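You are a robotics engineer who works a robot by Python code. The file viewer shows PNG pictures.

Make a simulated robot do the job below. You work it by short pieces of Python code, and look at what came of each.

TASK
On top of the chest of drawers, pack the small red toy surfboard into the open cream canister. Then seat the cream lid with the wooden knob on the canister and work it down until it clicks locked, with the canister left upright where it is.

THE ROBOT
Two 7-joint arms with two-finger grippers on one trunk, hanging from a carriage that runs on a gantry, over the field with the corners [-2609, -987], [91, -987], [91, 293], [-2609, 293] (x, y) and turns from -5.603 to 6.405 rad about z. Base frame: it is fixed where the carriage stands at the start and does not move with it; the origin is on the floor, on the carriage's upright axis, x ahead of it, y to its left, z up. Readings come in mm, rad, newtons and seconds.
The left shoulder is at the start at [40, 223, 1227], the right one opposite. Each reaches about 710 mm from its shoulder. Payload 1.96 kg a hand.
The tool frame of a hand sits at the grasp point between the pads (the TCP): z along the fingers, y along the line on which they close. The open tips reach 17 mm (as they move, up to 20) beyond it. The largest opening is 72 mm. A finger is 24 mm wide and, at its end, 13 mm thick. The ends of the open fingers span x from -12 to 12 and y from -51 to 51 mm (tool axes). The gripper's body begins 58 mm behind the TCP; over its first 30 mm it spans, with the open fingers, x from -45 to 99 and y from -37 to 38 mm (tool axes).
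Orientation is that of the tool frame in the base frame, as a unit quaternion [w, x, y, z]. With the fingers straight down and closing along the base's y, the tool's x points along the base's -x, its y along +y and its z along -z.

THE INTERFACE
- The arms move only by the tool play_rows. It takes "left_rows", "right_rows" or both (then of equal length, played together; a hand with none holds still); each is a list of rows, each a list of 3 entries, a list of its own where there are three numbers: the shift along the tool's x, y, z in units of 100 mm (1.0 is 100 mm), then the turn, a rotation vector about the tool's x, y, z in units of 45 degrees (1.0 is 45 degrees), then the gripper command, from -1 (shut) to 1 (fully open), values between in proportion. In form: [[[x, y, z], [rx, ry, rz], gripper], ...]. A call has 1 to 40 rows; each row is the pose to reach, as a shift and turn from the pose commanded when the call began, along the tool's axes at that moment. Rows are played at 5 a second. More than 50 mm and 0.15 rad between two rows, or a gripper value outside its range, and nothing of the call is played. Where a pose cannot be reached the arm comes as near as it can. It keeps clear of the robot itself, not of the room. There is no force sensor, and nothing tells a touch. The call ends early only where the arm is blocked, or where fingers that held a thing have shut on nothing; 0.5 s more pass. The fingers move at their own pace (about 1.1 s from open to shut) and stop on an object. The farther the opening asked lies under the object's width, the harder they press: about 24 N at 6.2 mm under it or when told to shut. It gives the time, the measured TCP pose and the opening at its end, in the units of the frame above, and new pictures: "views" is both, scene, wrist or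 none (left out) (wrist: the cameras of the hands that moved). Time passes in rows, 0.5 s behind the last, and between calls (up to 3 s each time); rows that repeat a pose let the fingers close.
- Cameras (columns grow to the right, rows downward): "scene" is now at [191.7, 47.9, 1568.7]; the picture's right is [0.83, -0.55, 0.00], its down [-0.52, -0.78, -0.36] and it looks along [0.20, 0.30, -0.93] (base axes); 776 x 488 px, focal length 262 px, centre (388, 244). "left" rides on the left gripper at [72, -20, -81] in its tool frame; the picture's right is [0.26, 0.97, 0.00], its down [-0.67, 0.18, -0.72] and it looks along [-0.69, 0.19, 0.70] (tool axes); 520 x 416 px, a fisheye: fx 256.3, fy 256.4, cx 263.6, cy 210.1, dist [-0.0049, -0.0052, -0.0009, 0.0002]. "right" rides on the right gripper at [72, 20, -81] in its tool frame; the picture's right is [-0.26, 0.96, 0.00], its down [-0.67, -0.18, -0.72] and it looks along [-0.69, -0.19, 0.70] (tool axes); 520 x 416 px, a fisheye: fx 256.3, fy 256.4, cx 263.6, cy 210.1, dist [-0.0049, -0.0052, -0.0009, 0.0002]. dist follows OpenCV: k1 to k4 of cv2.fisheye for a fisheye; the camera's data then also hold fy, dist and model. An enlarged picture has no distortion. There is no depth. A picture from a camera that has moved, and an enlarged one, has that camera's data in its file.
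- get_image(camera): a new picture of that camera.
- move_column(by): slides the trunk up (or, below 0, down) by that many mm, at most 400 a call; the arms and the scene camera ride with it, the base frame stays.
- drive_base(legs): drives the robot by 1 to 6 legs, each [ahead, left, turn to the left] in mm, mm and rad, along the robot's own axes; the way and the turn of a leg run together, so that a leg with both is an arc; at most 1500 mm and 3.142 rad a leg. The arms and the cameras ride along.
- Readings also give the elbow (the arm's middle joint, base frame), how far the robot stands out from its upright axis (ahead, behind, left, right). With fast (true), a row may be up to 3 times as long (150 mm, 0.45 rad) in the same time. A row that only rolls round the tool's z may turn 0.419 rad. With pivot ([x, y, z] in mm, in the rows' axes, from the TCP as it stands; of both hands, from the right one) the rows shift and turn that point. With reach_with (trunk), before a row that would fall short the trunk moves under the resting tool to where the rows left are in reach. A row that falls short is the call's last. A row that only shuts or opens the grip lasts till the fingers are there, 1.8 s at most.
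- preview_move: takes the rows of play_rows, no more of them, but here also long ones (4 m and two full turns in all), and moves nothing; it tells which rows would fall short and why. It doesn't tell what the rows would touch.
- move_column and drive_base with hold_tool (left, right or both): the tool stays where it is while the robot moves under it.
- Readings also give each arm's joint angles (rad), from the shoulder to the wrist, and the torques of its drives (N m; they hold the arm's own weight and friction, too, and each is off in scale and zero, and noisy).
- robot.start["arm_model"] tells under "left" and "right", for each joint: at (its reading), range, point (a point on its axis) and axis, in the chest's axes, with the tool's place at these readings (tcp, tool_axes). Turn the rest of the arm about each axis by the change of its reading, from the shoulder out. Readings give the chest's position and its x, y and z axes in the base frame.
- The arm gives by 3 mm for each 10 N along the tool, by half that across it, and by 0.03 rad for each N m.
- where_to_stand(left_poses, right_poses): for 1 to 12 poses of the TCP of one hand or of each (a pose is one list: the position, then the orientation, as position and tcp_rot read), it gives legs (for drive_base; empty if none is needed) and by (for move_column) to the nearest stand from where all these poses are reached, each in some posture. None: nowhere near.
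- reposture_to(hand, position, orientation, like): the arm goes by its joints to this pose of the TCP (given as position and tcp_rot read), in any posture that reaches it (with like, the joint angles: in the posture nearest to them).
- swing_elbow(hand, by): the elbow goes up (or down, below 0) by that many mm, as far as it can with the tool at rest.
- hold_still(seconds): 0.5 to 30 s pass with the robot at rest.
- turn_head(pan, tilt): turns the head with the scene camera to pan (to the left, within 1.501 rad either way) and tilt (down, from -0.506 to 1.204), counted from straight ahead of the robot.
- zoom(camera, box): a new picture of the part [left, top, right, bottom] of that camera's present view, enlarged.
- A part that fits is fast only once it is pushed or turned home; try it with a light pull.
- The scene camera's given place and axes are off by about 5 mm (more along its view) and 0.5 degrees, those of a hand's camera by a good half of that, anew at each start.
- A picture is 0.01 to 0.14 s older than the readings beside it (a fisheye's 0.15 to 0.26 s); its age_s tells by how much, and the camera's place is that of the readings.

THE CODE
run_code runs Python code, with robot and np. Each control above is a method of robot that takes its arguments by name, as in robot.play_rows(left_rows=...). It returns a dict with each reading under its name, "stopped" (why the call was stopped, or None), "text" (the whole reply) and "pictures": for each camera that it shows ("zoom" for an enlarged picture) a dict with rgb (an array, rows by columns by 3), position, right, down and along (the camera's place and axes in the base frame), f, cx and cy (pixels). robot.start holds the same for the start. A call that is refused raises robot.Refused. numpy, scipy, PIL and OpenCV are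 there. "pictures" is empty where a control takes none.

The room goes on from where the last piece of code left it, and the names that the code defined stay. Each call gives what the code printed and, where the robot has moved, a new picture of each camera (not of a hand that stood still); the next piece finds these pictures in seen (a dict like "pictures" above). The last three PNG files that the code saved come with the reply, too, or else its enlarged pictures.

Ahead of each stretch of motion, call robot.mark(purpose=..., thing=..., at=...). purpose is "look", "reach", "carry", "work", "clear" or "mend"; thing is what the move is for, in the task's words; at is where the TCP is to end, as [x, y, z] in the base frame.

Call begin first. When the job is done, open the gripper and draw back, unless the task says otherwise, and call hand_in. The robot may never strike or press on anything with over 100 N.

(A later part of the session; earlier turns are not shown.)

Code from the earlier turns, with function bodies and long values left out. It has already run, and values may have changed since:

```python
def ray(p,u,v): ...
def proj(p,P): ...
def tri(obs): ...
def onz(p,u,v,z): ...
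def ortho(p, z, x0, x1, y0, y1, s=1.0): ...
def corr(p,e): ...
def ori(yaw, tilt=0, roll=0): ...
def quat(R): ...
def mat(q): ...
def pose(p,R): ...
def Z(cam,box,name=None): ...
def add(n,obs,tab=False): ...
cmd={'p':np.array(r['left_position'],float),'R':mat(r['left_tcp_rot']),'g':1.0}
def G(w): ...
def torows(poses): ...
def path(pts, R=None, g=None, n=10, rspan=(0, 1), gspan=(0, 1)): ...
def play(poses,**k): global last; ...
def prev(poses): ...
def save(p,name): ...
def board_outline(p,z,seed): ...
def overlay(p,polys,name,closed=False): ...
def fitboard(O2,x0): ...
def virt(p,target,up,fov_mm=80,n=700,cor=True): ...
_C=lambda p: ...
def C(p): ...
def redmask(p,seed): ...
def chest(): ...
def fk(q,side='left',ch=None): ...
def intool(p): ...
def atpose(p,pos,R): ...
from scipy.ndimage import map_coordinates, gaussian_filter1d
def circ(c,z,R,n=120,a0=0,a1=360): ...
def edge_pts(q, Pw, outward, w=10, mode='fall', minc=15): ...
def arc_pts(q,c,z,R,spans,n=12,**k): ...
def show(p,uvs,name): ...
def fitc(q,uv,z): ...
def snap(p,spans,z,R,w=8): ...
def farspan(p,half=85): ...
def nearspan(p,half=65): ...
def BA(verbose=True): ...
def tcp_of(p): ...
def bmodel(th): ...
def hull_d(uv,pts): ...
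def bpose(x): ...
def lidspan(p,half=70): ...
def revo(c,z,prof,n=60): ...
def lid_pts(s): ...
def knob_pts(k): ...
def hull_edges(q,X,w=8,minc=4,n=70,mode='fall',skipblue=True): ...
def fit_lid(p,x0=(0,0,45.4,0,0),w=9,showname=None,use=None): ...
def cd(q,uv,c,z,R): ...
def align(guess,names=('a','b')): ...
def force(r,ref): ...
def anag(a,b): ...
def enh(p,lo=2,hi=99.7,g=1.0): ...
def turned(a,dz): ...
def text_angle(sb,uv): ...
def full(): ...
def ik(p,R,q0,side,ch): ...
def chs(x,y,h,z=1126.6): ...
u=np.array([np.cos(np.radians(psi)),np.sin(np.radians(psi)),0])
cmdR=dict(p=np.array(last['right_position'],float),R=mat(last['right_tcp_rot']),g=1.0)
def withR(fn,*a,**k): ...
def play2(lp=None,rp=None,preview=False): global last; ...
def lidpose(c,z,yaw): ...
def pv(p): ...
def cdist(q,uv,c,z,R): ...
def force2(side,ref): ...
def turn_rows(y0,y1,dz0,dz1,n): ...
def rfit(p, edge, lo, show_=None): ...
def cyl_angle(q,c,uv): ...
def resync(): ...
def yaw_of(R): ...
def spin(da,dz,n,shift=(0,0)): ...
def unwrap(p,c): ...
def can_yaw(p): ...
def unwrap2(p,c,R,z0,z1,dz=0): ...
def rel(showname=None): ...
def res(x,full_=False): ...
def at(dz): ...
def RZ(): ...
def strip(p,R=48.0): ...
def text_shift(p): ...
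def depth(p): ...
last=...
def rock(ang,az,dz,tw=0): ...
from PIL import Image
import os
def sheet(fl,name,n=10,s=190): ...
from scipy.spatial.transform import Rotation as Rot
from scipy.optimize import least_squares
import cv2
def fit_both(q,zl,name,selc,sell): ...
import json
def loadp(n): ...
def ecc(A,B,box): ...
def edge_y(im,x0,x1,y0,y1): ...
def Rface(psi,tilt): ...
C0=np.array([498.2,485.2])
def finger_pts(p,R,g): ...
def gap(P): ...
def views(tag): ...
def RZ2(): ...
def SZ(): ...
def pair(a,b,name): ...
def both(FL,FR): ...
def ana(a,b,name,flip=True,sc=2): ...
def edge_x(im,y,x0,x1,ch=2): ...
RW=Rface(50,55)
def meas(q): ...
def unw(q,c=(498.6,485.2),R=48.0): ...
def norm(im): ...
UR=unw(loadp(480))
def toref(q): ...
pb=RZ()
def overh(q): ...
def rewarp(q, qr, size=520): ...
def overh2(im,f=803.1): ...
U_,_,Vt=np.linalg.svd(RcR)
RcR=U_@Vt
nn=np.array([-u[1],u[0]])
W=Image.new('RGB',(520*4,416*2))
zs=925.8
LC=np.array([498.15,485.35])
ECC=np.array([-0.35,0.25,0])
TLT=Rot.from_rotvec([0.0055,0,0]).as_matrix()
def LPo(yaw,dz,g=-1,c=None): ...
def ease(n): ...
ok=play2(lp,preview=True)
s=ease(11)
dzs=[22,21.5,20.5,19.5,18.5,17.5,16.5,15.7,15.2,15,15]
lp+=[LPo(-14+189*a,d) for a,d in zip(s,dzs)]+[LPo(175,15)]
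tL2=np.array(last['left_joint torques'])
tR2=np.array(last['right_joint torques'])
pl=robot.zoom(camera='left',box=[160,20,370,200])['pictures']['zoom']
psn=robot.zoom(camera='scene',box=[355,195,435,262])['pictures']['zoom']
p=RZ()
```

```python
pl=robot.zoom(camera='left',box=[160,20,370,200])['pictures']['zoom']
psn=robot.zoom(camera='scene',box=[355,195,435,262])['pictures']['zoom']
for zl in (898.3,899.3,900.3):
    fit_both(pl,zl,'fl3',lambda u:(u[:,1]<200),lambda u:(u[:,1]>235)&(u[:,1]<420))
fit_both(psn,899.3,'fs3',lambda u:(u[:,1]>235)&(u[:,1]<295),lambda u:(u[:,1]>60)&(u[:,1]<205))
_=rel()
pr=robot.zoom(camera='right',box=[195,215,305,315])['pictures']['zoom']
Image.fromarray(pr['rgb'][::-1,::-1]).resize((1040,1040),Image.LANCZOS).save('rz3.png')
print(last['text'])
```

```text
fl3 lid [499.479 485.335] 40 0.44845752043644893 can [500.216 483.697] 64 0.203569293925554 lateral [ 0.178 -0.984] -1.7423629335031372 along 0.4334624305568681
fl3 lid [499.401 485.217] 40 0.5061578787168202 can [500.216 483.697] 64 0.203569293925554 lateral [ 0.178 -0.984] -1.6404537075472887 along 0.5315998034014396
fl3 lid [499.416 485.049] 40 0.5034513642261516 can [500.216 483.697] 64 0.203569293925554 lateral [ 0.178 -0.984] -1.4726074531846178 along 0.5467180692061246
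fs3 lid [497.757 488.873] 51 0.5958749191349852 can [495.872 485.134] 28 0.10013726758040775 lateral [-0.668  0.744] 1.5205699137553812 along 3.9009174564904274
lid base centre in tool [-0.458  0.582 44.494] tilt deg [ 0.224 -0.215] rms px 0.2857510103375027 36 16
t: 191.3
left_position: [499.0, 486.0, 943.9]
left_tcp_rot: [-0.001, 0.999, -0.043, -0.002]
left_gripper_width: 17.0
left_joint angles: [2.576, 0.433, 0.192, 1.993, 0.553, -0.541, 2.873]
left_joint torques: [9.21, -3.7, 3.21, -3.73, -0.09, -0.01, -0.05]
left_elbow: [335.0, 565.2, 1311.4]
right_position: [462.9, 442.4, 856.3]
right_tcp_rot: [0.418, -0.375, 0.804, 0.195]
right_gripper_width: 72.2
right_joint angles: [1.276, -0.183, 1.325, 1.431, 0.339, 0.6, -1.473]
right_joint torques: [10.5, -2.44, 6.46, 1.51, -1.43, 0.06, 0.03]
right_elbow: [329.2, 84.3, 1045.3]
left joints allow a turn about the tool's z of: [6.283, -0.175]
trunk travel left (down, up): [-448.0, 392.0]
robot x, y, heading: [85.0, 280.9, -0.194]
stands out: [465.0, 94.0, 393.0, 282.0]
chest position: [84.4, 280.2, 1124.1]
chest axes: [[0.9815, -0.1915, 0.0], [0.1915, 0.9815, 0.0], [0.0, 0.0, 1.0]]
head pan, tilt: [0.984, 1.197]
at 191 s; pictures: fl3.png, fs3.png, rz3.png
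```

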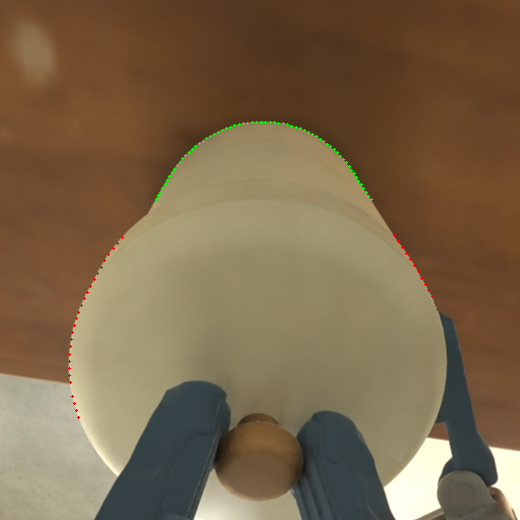

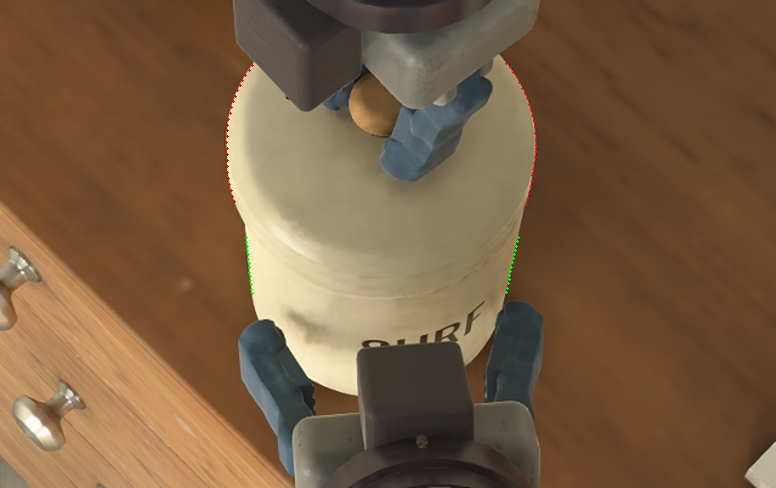

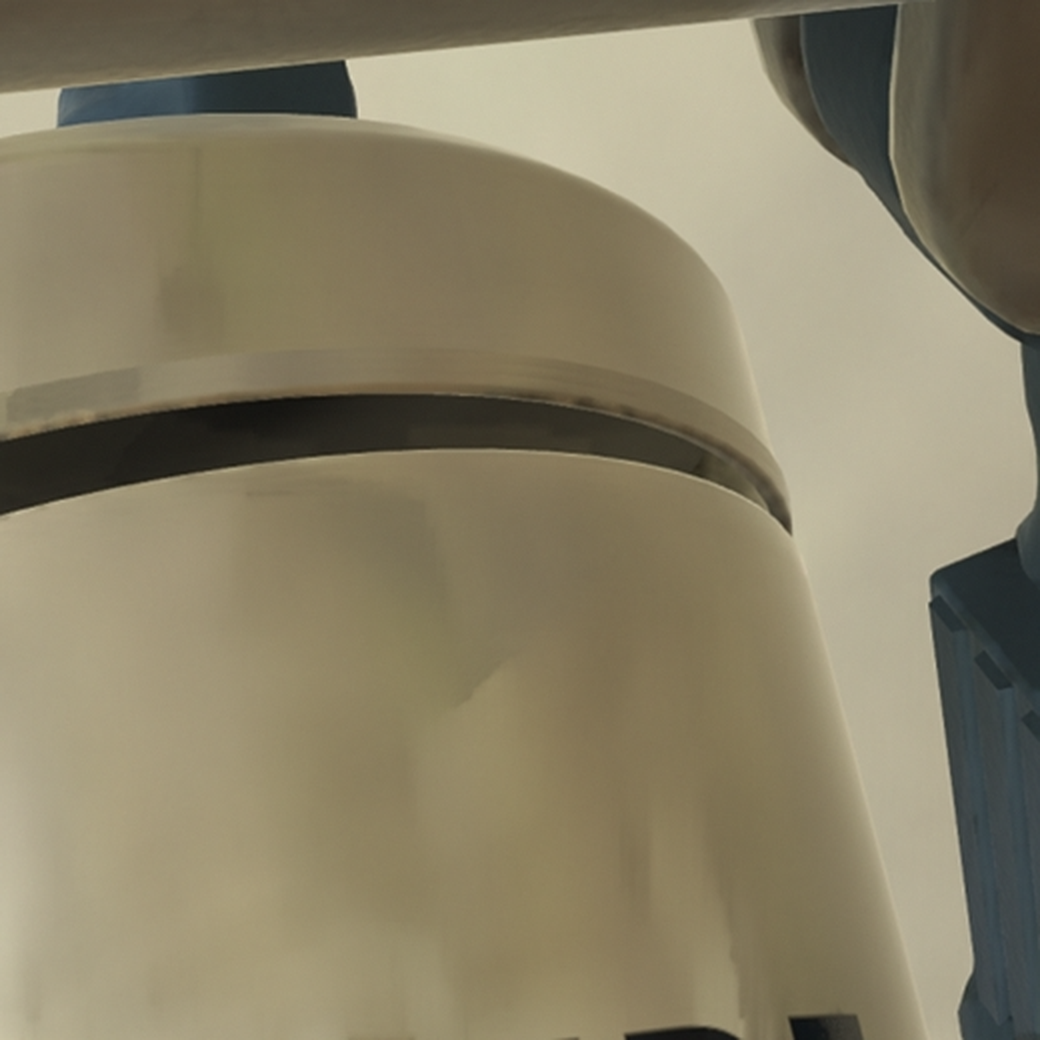

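```python
cmd['p']=cmd['p']+np.array([-0.65,1.5,2.3])   # tracked pose set to where the lid really is
print(cmd['p'])
lp=[LPo(175,d) for d in (17,16,15,14,13,12,10,7.5,5,3,1.5,0.5,-0.5,-1.5,-1.5)]
pW2=cmdR['p']+u*8.5+np.array([0,0,1.0])
s=np.r_[ease(13),1,1]
rp=[(cmdR['p']+(pW2-cmdR['p'])*a,cmdR['R'],1) for a in s]
robot.mark(purpose='carry',thing='cream lid with the wooden knob',at=[float(x) for x in lp[-1][0]])
r=play2(lp,rp); print(last.get('stopped'))
print(force2('left',tL2),force2('right',tR2))
p1=RZ(); print(can_yaw(p1))
psn=robot.zoom(camera='scene',box=[362,215,432,262])['pictures']['zoom']
W=Image.new('RGB',(520+776,520)); W.paste(Image.fromarray(p1['rgb'][::-1,::-1]),(0,0)); W.paste(Image.fromarray(psn['rgb']),(520,0)); W.resize((1944,780),Image.LANCZOS).save('w1.png')
```

```text
[497.87  487.069 943.1  ]
left cmd [498.52  485.569 924.3  ] meas [497.8, 485.0, 925.8] fk [498.677 485.277 926.043] rot err [-0.08   0.132 -0.043] w 17.0
  q [2.519, 0.435, 0.197, 1.988, 0.538, -0.492, 2.883] tau [8.44, -2.71, 2.96, -2.64, -0.5, 0.18, -0.09] elbow [344.7, 559.3, 1302.8]
right cmd [468.953 449.338 857.481] meas [468.2, 449.6, 859.8] fk [468.814 450.03  858.565] rot err [-0.043  0.04   0.012] w 72.2
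  q [1.279, -0.215, 1.33, 1.375, 0.346, 0.572, -1.471] tau [10.59, -3.16, 6.78, 1.5, -1.65, 0.0, 0.04] elbow [329.3, 87.8, 1044.6]
view 88 t 194.5 chest [84.3, 280.4, 1124.2]
None
[1.085 0.626 2.668] [-1.202 -2.629  0.443]
(0.95, -8.100000000000001)
at 195 s; pictures: scene, right, left, w1.png
```

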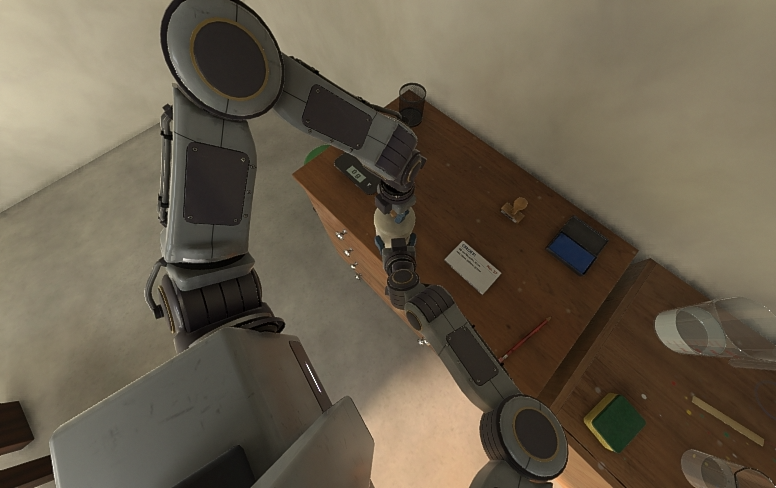

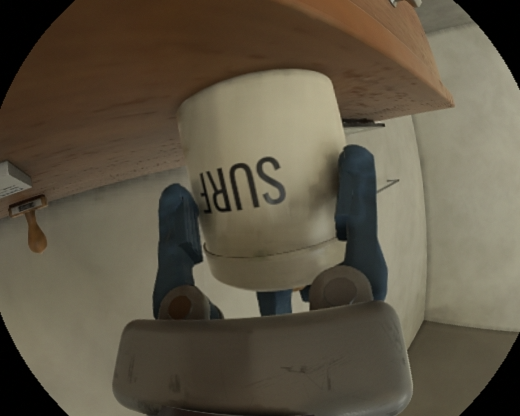

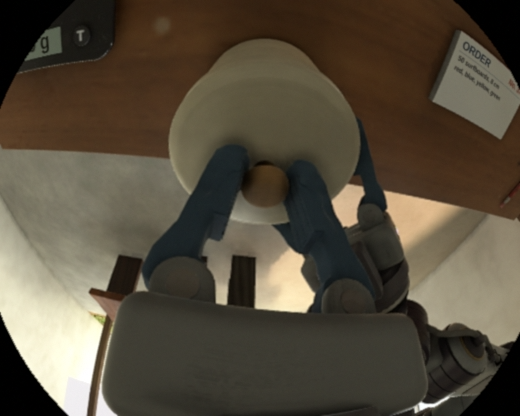

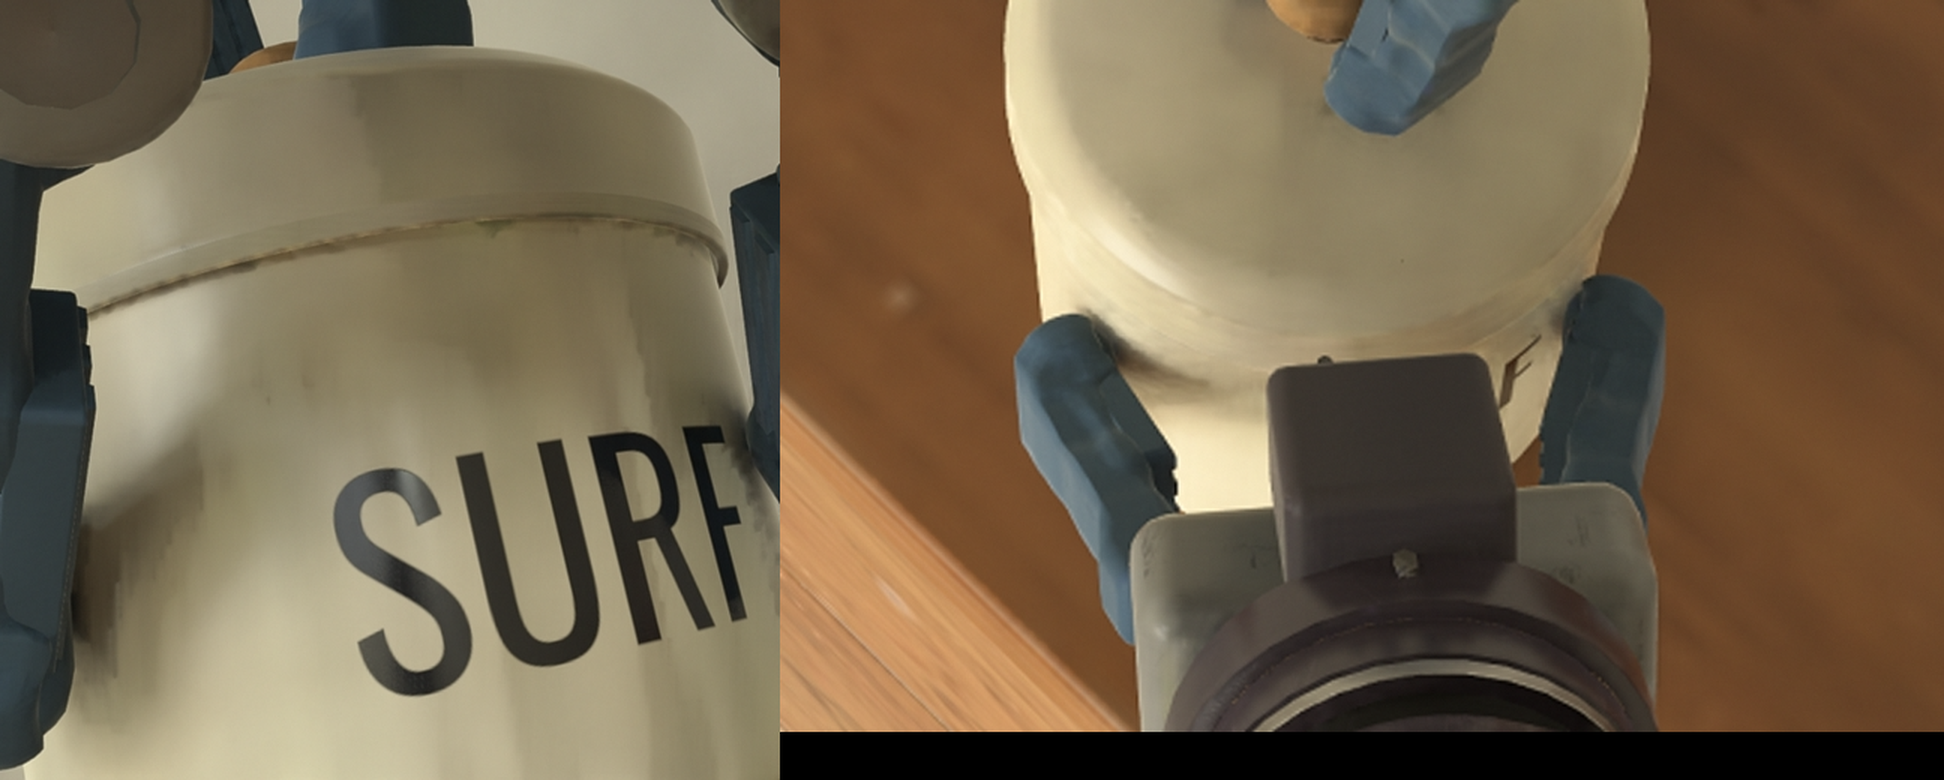

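```python
tR3=np.array(last['right_joint torques']); tL3=np.array(last['left_joint torques'])
robot.mark(purpose='work',thing='open cream canister',at=[float(x) for x in pW2])
r=play2([LPo(175,-2.5)]*4,[(pW2+u*0.7,cmdR['R'],1)]+[(pW2+u*0.7,cmdR['R'],G(62))]*3); print(last.get('stopped'))
print(force2('left',tL3),force2('right',tR3))
def look(tag):
    p=RZ(); print('can yaw',can_yaw(p))
    s_=robot.zoom(camera='scene',box=[362,215,432,262])['pictures']['zoom']
    W=Image.new('RGB',(520+776,520)); W.paste(Image.fromarray(p['rgb'][::-1,::-1]),(0,0)); W.paste(Image.fromarray(s_['rgb']),(520,0)); W.resize((1944,780),Image.LANCZOS).save(f'w_{tag}.png'); return p
p2=look('2')
```

```text
left cmd [498.52  485.569 923.3  ] meas [499.4, 485.5, 926.0] fk [499.834 485.174 926.235] rot err [-0.199  0.023 -0.044] w 17.0
  q [2.522, 0.438, 0.194, 1.988, 0.538, -0.487, 2.88] tau [5.55, -2.74, 3.68, -0.02, -1.22, -0.95, -0.07] elbow [345.6, 563.7, 1303.3]
right cmd [469.403 449.875 857.481] meas [465.9, 447.5, 858.4] fk [467.447 446.75  858.385] rot err [-0.183 -0.025  0.056] w 64.1
  q [1.281, -0.209, 1.33, 1.389, 0.351, 0.583, -1.466] tau [12.09, -4.46, 9.12, 0.66, -3.33, 0.06, -0.04] elbow [329.0, 89.9, 1045.7]
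view 89 t 196.5 chest [84.3, 279.2, 1124.1]
None
[4.562 4.49  6.262] [-6.498 -8.107 -1.157]
can yaw (0.92, -8.350000000000001)
at 197 s; pictures: scene, right, w_2.png
```

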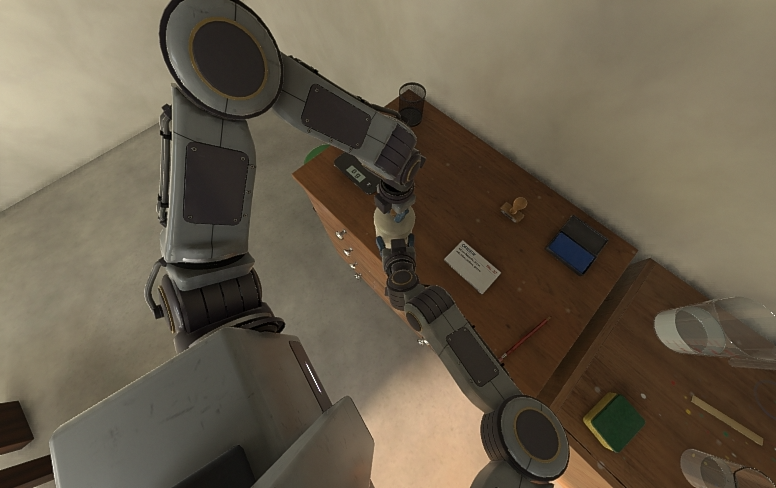

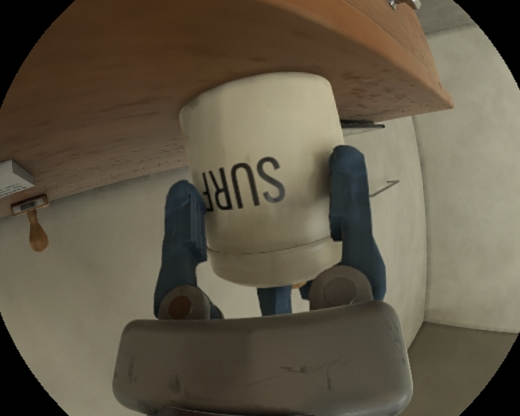

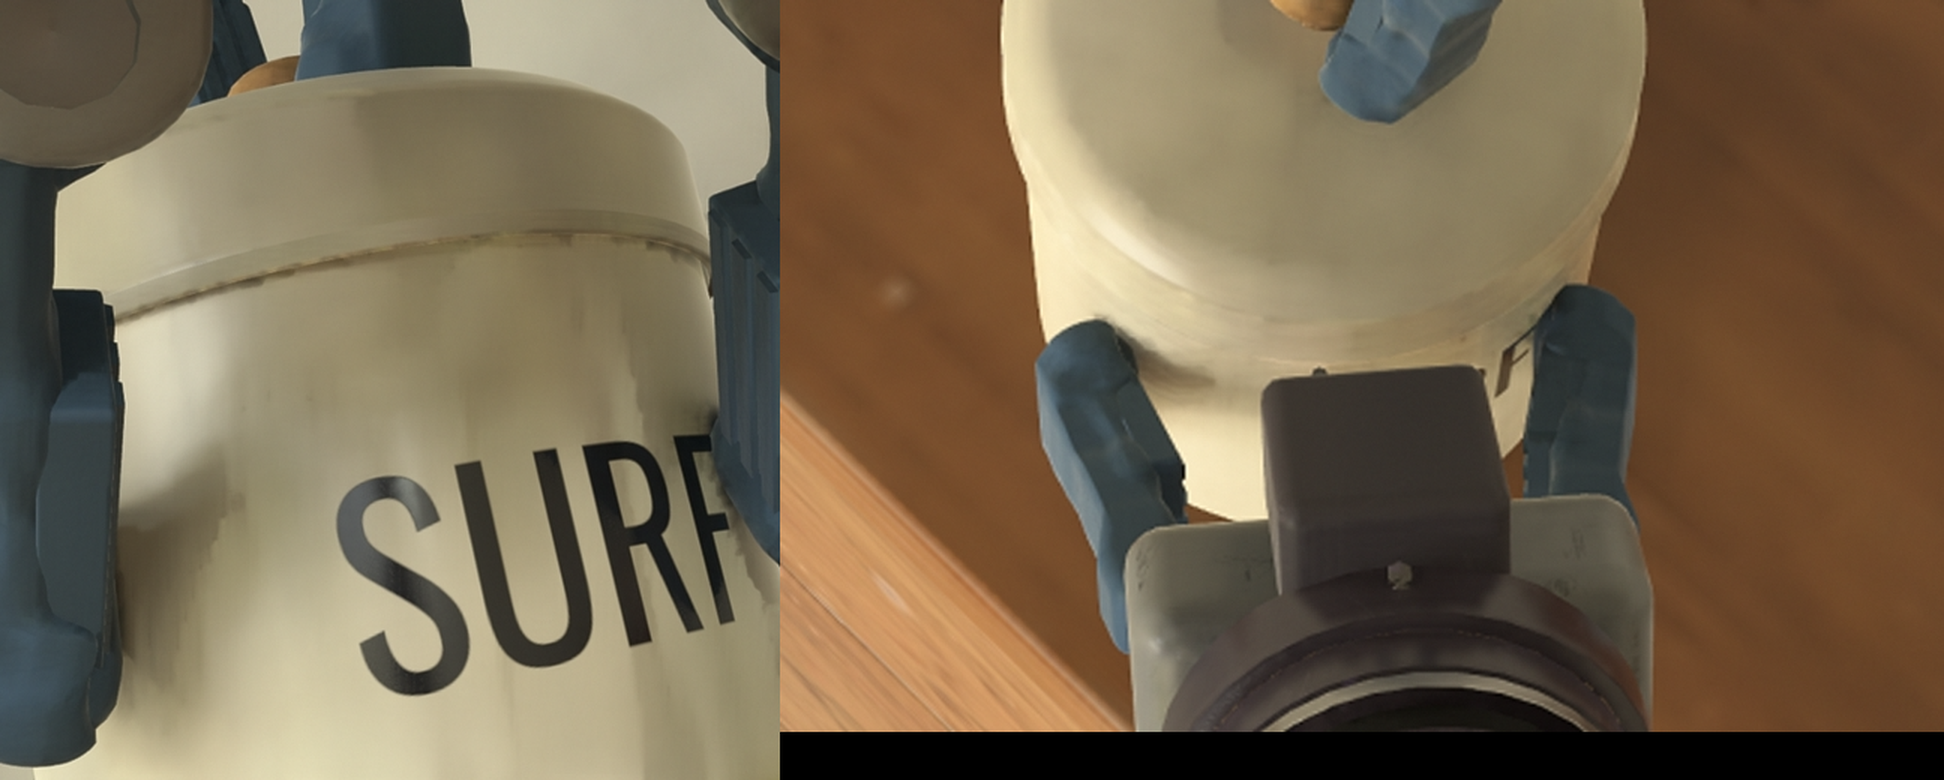

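```python
robot.mark(purpose='work',thing='cream lid with the wooden knob',at=[float(x) for x in LPo(135,-2.5)[0]])
r=play2([LPo(175-40*a,-2.5) for a in ease(7)]+[LPo(135,-2.5)]); print(last.get('stopped'))
print(force2('left',tL3),force2('right',tR3))
p3=look('3')
```

```text
STOPPED t: 198.3
left_position: [501.9, 486.2, 926.9]
left_tcp_rot: [-0.003, 0.976, -0.217, 0.005]
left_gripper_width: 17.0
left_joint angles: [2.529, 0.4, 0.155, 1.986, 0.48, -0.49, 2.548]
left_joint torques: [10.4, -2.7, 3.23, -3.12, -0.49, 0.09, -0.06]
left_elbow: [343.5, 554.4, 1305.2]
right_position: [467.7, 447.7, 859.4]
right_tcp_rot: [0.421, -0.367, 0.808, 0.188]
right_gripper_width: 61.2
right_joint angles: [1.278, -0.213, 1.332, 1.393, 0.354, 0.611, -1.456]
right_joint torques: [10.72, -3.47, 6.57, 2.47, -1.77, -0.39, -0.06]
right_elbow: [329.9, 90.0, 1046.9]
left joints allow a turn about the tool's z of: [5.934, -0.524]
trunk travel left (down, up): [-447.0, 393.0]
robot x, y, heading: [85.0, 280.9, -0.194]
stands out: [472.0, 94.0, 384.0, 283.0]
chest position: [83.8, 280.0, 1125.0]
chest axes: [[0.9815, -0.1914, 0.0001], [0.1914, 0.9815, -0.0001], [-0.0001, 0.0001, 1.0]]
head pan, tilt: [0.984, 1.197]
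stopped in row 4 (right hand): the held thing left the tool; the commanded pose is now the measured one
left cmd [498.574 485.279 923.3  ] meas [501.9, 486.2, 926.9] fk [501.968 486.095 927.721] rot err [-0.16  -0.483 19.928] w 17.0
  q [2.529, 0.4, 0.155, 1.986, 0.48, -0.49, 2.548] tau [10.4, -2.7, 3.23, -3.12, -0.49, 0.09, -0.06] elbow [343.5, 554.4, 1305.2]
right cmd [469.403 449.875 857.481] meas [467.7, 447.7, 859.4] fk [467.117 447.409 860.018] rot err [-0.264 -0.166 -1.299] w 61.2
  q [1.278, -0.213, 1.332, 1.393, 0.354, 0.611, -1.456] tau [10.72, -3.47, 6.57, 2.47, -1.77, -0.39, -0.06] elbow [329.9, 90.0, 1046.9]
view 90 t 198.3 chest [83.8, 280.0, 1125.0]
stopped in row 4 (right hand): the held thing left the tool; the commanded pose is now the measured one
[ 1.158 -0.574 -6.381] [ 3.39   2.679 -2.192]
can yaw (0.87, -16.1)
at 198 s; pictures: scene, right, left, w_3.png
```

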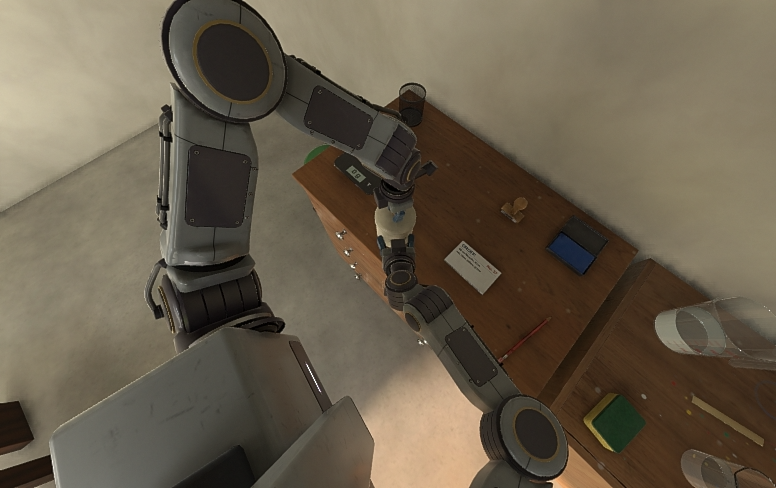

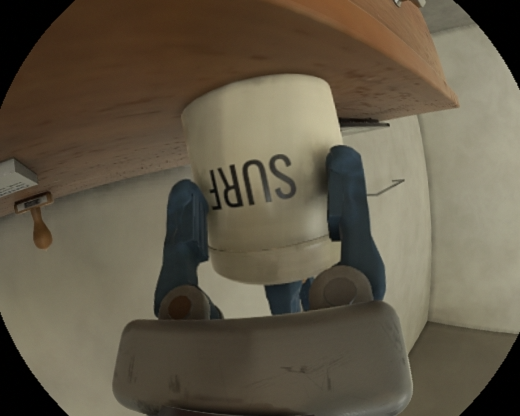

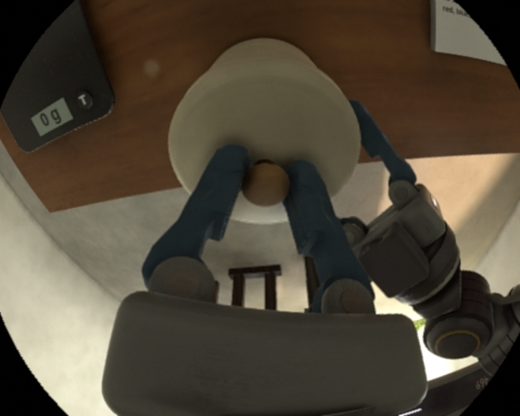

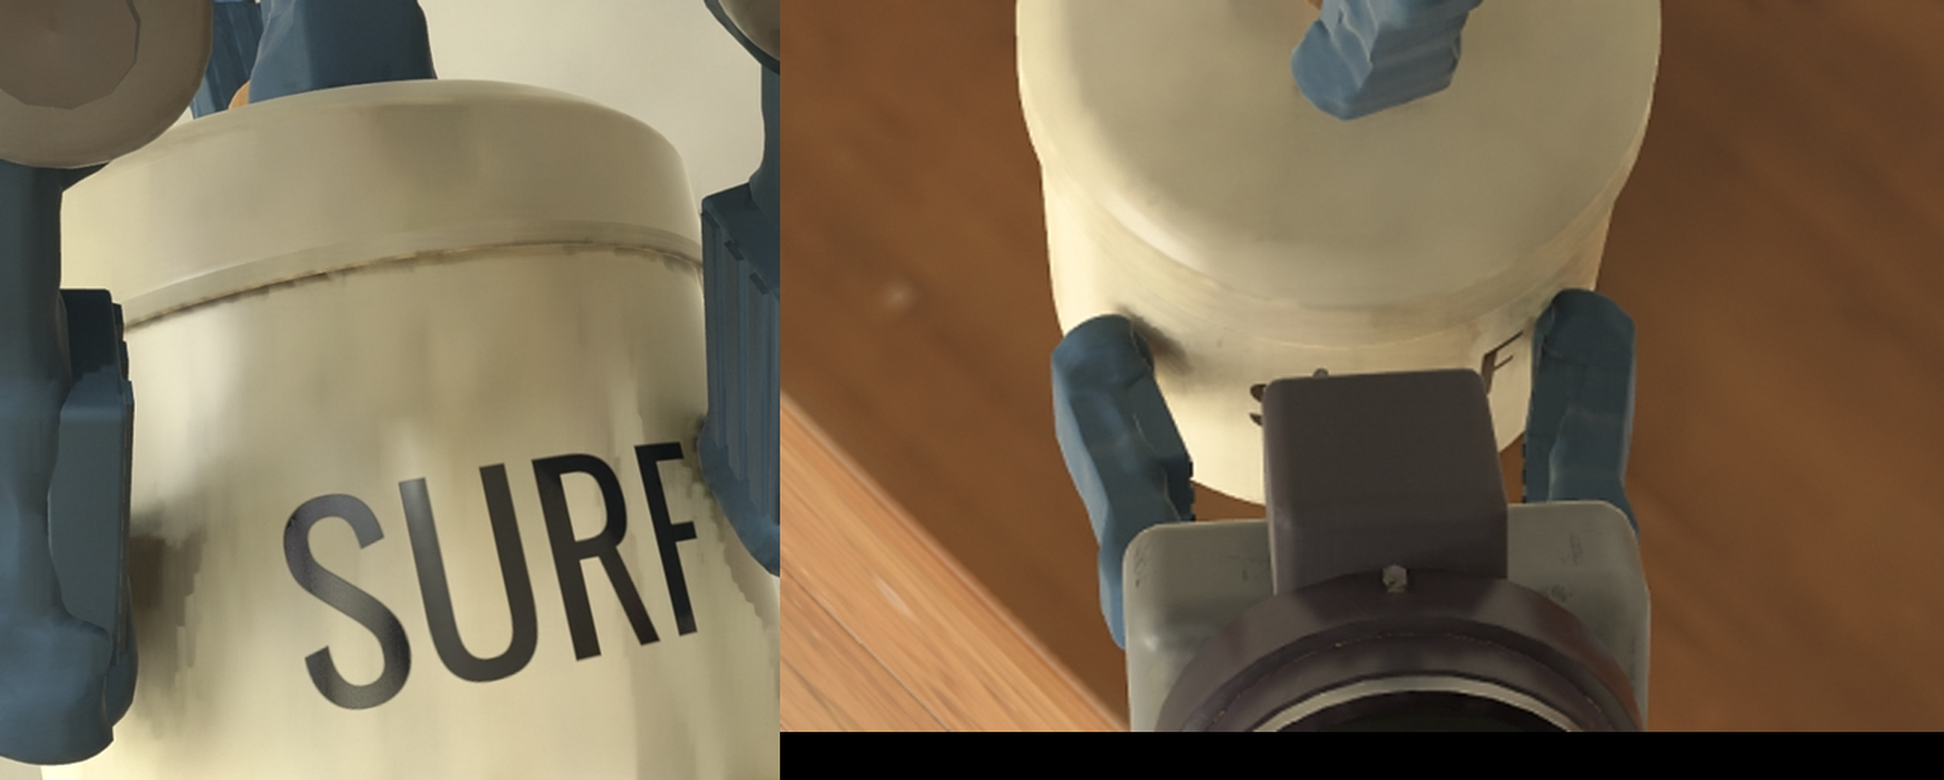

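```python
resync()
cmd['p']=np.array([501.95,486.0,927.05]); cmdR['p']=np.array([467.5,447.5,859.5]); cmd['g']=-1
print(cmd,cmdR,yaw_of(cmd['R']))
y0=155.0
LC=np.array([501.0,485.9])
def wedge(d,lat=0,z=868): return (np.r_[LC-u[:2]*d+nn*lat,z],RW,1)
rp=[(cmdR['p']+[0,0,1],cmdR['R'],1),wedge(50.5,0.3,863),wedge(50,0.2,866),wedge(49,0,868),wedge(47.5),wedge(45.5),wedge(43.5),wedge(42.5),wedge(42.5)]
lp=[LPo(y0,0.5),LPo(y0,-0.5),LPo(y0,-1.5)]+[LPo(y0,-2.2)]*6
robot.mark(purpose='mend',thing='open cream canister',at=[float(x) for x in rp[-1][0]])
print(cmdR['p'],[a[0].round(1) for a in rp])
if play2(lp+[LPo(y0-a,-2.2) for a in range(20,331,20)],rp+[rp[-1]]*16,preview=True):
    r=play2(lp,rp); print(last.get('stopped'))
    print(force2('left',tL3),force2('right',tR2))
    can=LC.copy()
    p4=look('4')
```

```text
{'p': array([501.95, 486.  , 927.05]), 'R': array([[ 0.906, -0.424,  0.011],
       [-0.424, -0.906,  0.004],
       [ 0.008, -0.008, -1.   ]]), 'g': -1} {'p': array([467.5, 447.5, 859.5]), 'R': array([[-0.376, -0.751,  0.542],
       [-0.435,  0.66 ,  0.613],
       [-0.818, -0.005, -0.575]]), 'g': 0.7174515235457064} 154.9280072617743
[467.5 447.5 859.5] [array([467.5, 447.5, 860.5]), array([468.3, 447.4, 863. ]), array([468.7, 447.7, 866. ]), array([469.5, 448.4, 868. ]), array([470.5, 449.5, 868. ]), array([471.8, 451. , 868. ]), array([473. , 452.6, 868. ]), array([473.7, 453.3, 868. ]), array([473.7, 453.3, 868. ])]
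left hand would fall short: row 19, 20, 21, 22, 23, 24, 25 (row 19: joint 5, 7 at its end (1 is at the shoulder); short by 1.0 mm and 2.025 rad; another posture of the arm reaches the last pose; with reach_with the robot looks for a place from which the rows are in reach)
at 198 s; pictures: scene
```

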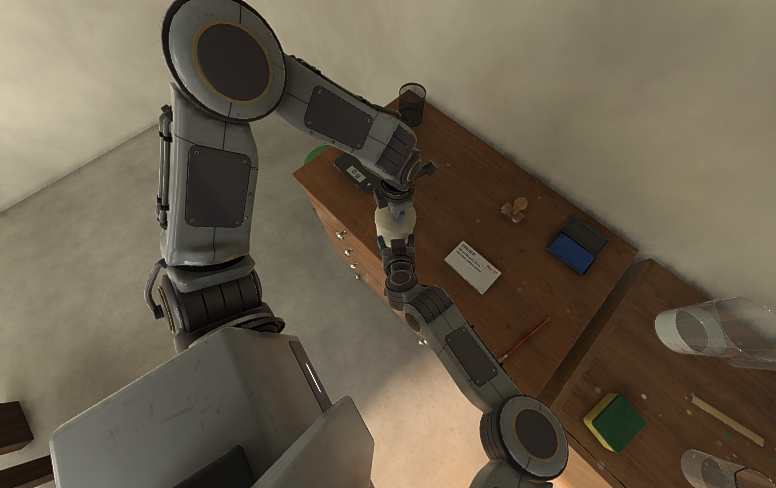

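```python
r=play2(lp,rp); print(last.get('stopped'))
print(force2('left',tL3),force2('right',tR2))
can=LC.copy()
p4=look('4')
if not last.get('stopped'):
    robot.mark(purpose='work',thing='cream lid with the wooden knob',at=[float(x) for x in LPo(120,-2.2)[0]])
    r=play2([LPo(y0-35*a,-2.2) for a in ease(7)]+[LPo(120,-2.2)]); print(last.get('stopped'))
    print(force2('left',tL3),force2('right',tR2))
    p5=look('5')
```

```text
left cmd [501.423 485.979 923.6  ] meas [502.1, 486.4, 926.6] fk [501.854 486.832 927.141] rot err [-0.286  0.133  0.042] w 17.0
  q [2.524, 0.403, 0.155, 1.981, 0.48, -0.497, 2.548] tau [7.67, -2.55, 2.89, -2.04, -0.77, -0.19, -0.11] elbow [341.8, 556.6, 1304.3]
right cmd [473.682 453.343 868.   ] meas [473.3, 452.1, 867.0] fk [472.755 452.758 868.805] rot err [ 0.055  0.198 -0.01 ] w 71.6
  q [1.299, -0.225, 1.351, 1.363, 0.375, 0.557, -1.452] tau [11.1, -3.35, 6.97, 1.12, -1.72, -0.07, 0.01] elbow [331.2, 91.3, 1053.2]
view 91 t 200.1 chest [84.0, 280.4, 1125.3]
None
[1.042 0.68  1.795] [-2.801 -4.201  0.571]
can yaw (0.91, -18.1)
left cmd [501.392 485.722 923.6  ] meas [502.2, 486.0, 926.4] fk [501.502 485.768 927.045] rot err [-0.316  0.23   0.822] w 16.8
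  q [2.536, 0.34, 0.086, 1.988, 0.375, -0.51, 1.986] tau [6.74, -3.13, 1.6, -1.71, -0.24, -0.1, -0.3] elbow [339.4, 546.1, 1311.1]
right cmd [473.682 453.343 868.   ] meas [473.7, 452.7, 867.8] fk [472.479 451.718 868.618] rot err [0.05  0.083 0.06 ] w 71.6
  q [1.299, -0.225, 1.349, 1.367, 0.374, 0.564, -1.452] tau [10.37, -4.1, 6.39, 1.39, -1.75, -0.43, -0.04] elbow [331.2, 91.3, 1053.2]
view 92 t 201.9 chest [84.3, 279.7, 1125.3]
None
[ 1.117 -2.147  3.988] [-2.965 -6.726  2.877]
can yaw (0.49, 23.15)
at 202 s; pictures: scene, right, left, w_4.png, w_5.png
```

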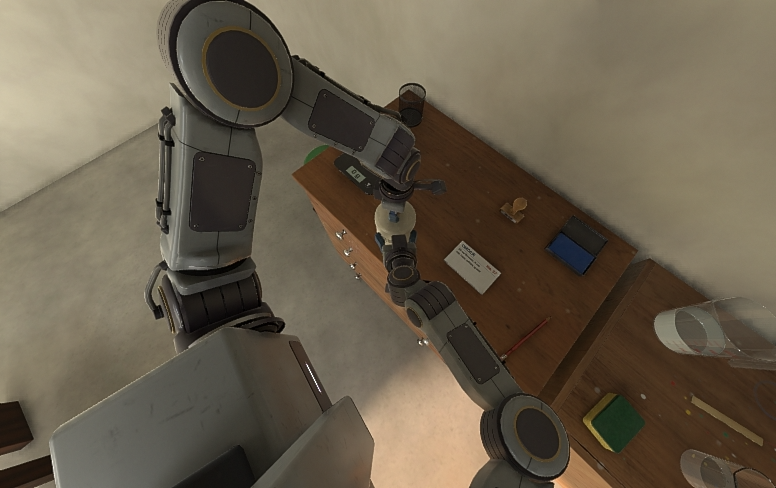

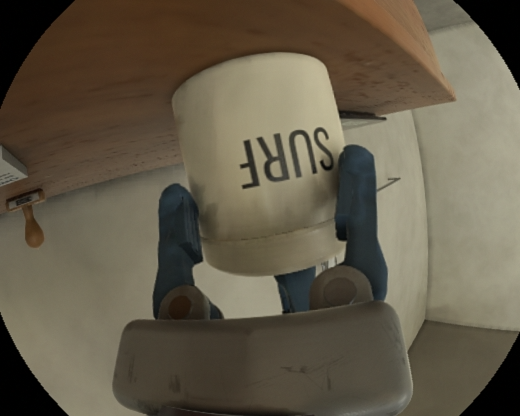

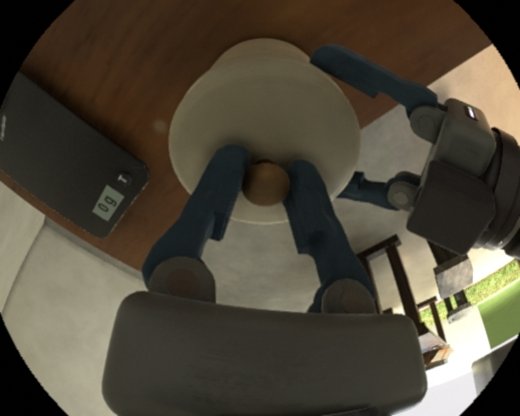

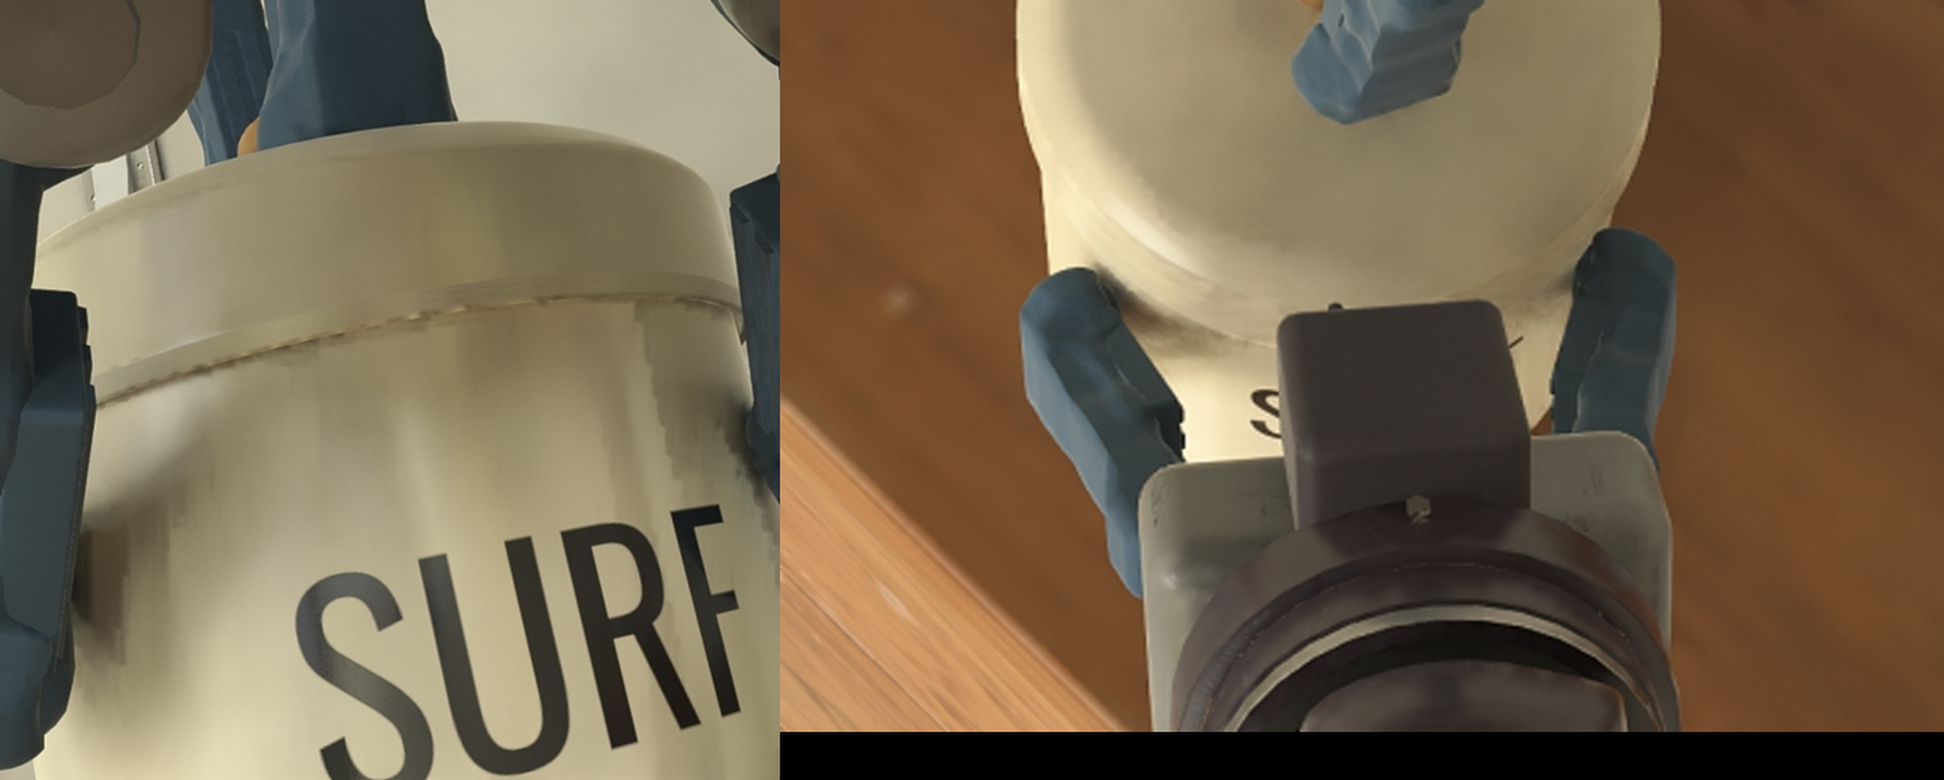

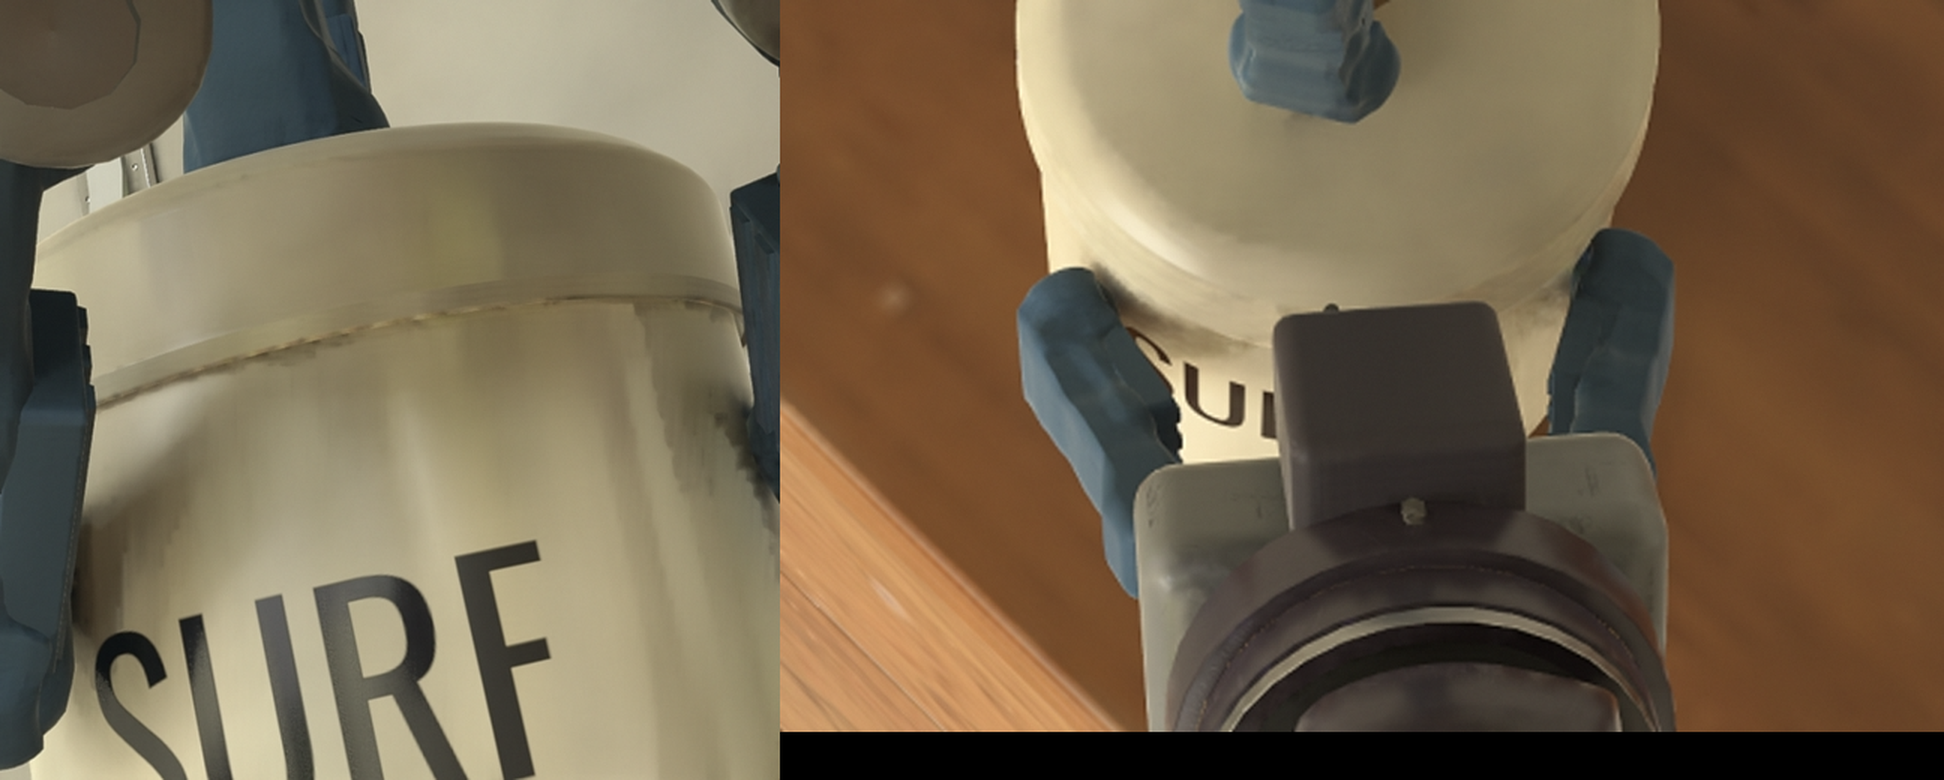

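```python
_=rel()
def RF(): return robot.zoom(camera='right',box=[150,45,390,295])['pictures']['zoom']
def RZb(): return robot.zoom(camera='right',box=[185,115,355,285])['pictures']['zoom']
# texture of the lettering from picture 480, to locate the camera against the canister
TEX=norm(UR); az0=170; 
def fitcam(q,yaw0):
    g=norm(q['rgb']); ii,jj=np.meshgrid(np.arange(325,515,3),np.arange(305,720,3),indexing='ij')
    az=az0+jj.ravel()*0.15; z=905-ii.ravel()*0.125
    x=np.array([0,0,0,yaw0],float)
    for sg in (10,5,2,1):
        T=cv2.GaussianBlur(TEX,(0,0),sg)[ii.ravel(),jj.ravel()]; gb=cv2.GaussianBlur(g,(0,0),sg*0.9)
        def P(x):
            a=np.radians(az+x[3]); return np.stack([can[0]+x[0]+48*np.cos(a),can[1]+x[1]+48*np.sin(a),z+x[2]],1)
        uv=proj(q,P(x)); m=(uv[:,0]>60)&(uv[:,0]<450)&(uv[:,1]>8)&(abs(az+x[3]-222)<52)
        def f(x):
            uv=proj(q,P(x)[m]); v=map_coordinates(gb,[uv[:,1],uv[:,0]],order=1,mode='nearest'); t=T[m]
            return np.r_[(v-v.mean())/v.std()-(t-t.mean())/t.std(),x[:3]*(1.5 if sg>3 else 0.3)]
        s=least_squares(f,x,diff_step=None,x_scale=1,jac=lambda x:np.stack([(f(x+0.05*e)-f(x-0.05*e))/0.1 for e in np.eye(4)],1)); x=s.x
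    return x,float(np.sqrt(np.mean(s.fun**2)))
from scipy.ndimage import map_coordinates
def unw3(q,x):
    az=np.radians(np.arange(180,275,0.15)); z=np.arange(905,845,-0.125)
    A,Zz=np.meshgrid(az,z); P=np.stack([can[0]+x[0]+48*np.cos(A),can[1]+x[1]+48*np.sin(A),Zz+x[2]],-1).reshape(-1,3)
    uv=proj(q,P).reshape(len(z),len(az),2).astype(np.float32); return cv2.remap(q['rgb'],uv[...,0],uv[...,1],cv2.INTER_CUBIC)
p6=RZb(); ims=[]
for q,y in ((loadp(480),0),(pb,0),(p1,0),(p2,0),(p3,-8),(p6,-42)):
    x,e=fitcam(q,y); print(x.round(2),round(e,3)); ims.append(unw3(q,x))
W=np.concatenate([np.concatenate(ims[:3],1),np.concatenate(ims[3:],1)],0).copy()
for y in range(0,960,40): W[y,::6]=(255,0,0)
Image.fromarray(W).save('unw3.png')
```

```text
lid base centre in tool [ 0.594  0.612 44.157] tilt deg [-0.016 -0.45 ] rms px 0.196962855728124 41 14
[-2.4 -0.7  0.  -0. ] 0.118
[-3.07  1.76 -0.76  0.33] 0.151
[-3.72 -1.07  0.29  0.2 ] 0.12
[-1.49  0.67 -1.14  0.39] 0.106
[ 2.03  2.17  0.06 -6.96] 0.251
[-21.71  20.47  -0.34  -5.83] 1.093
at 202 s; pictures: unw3.png
```

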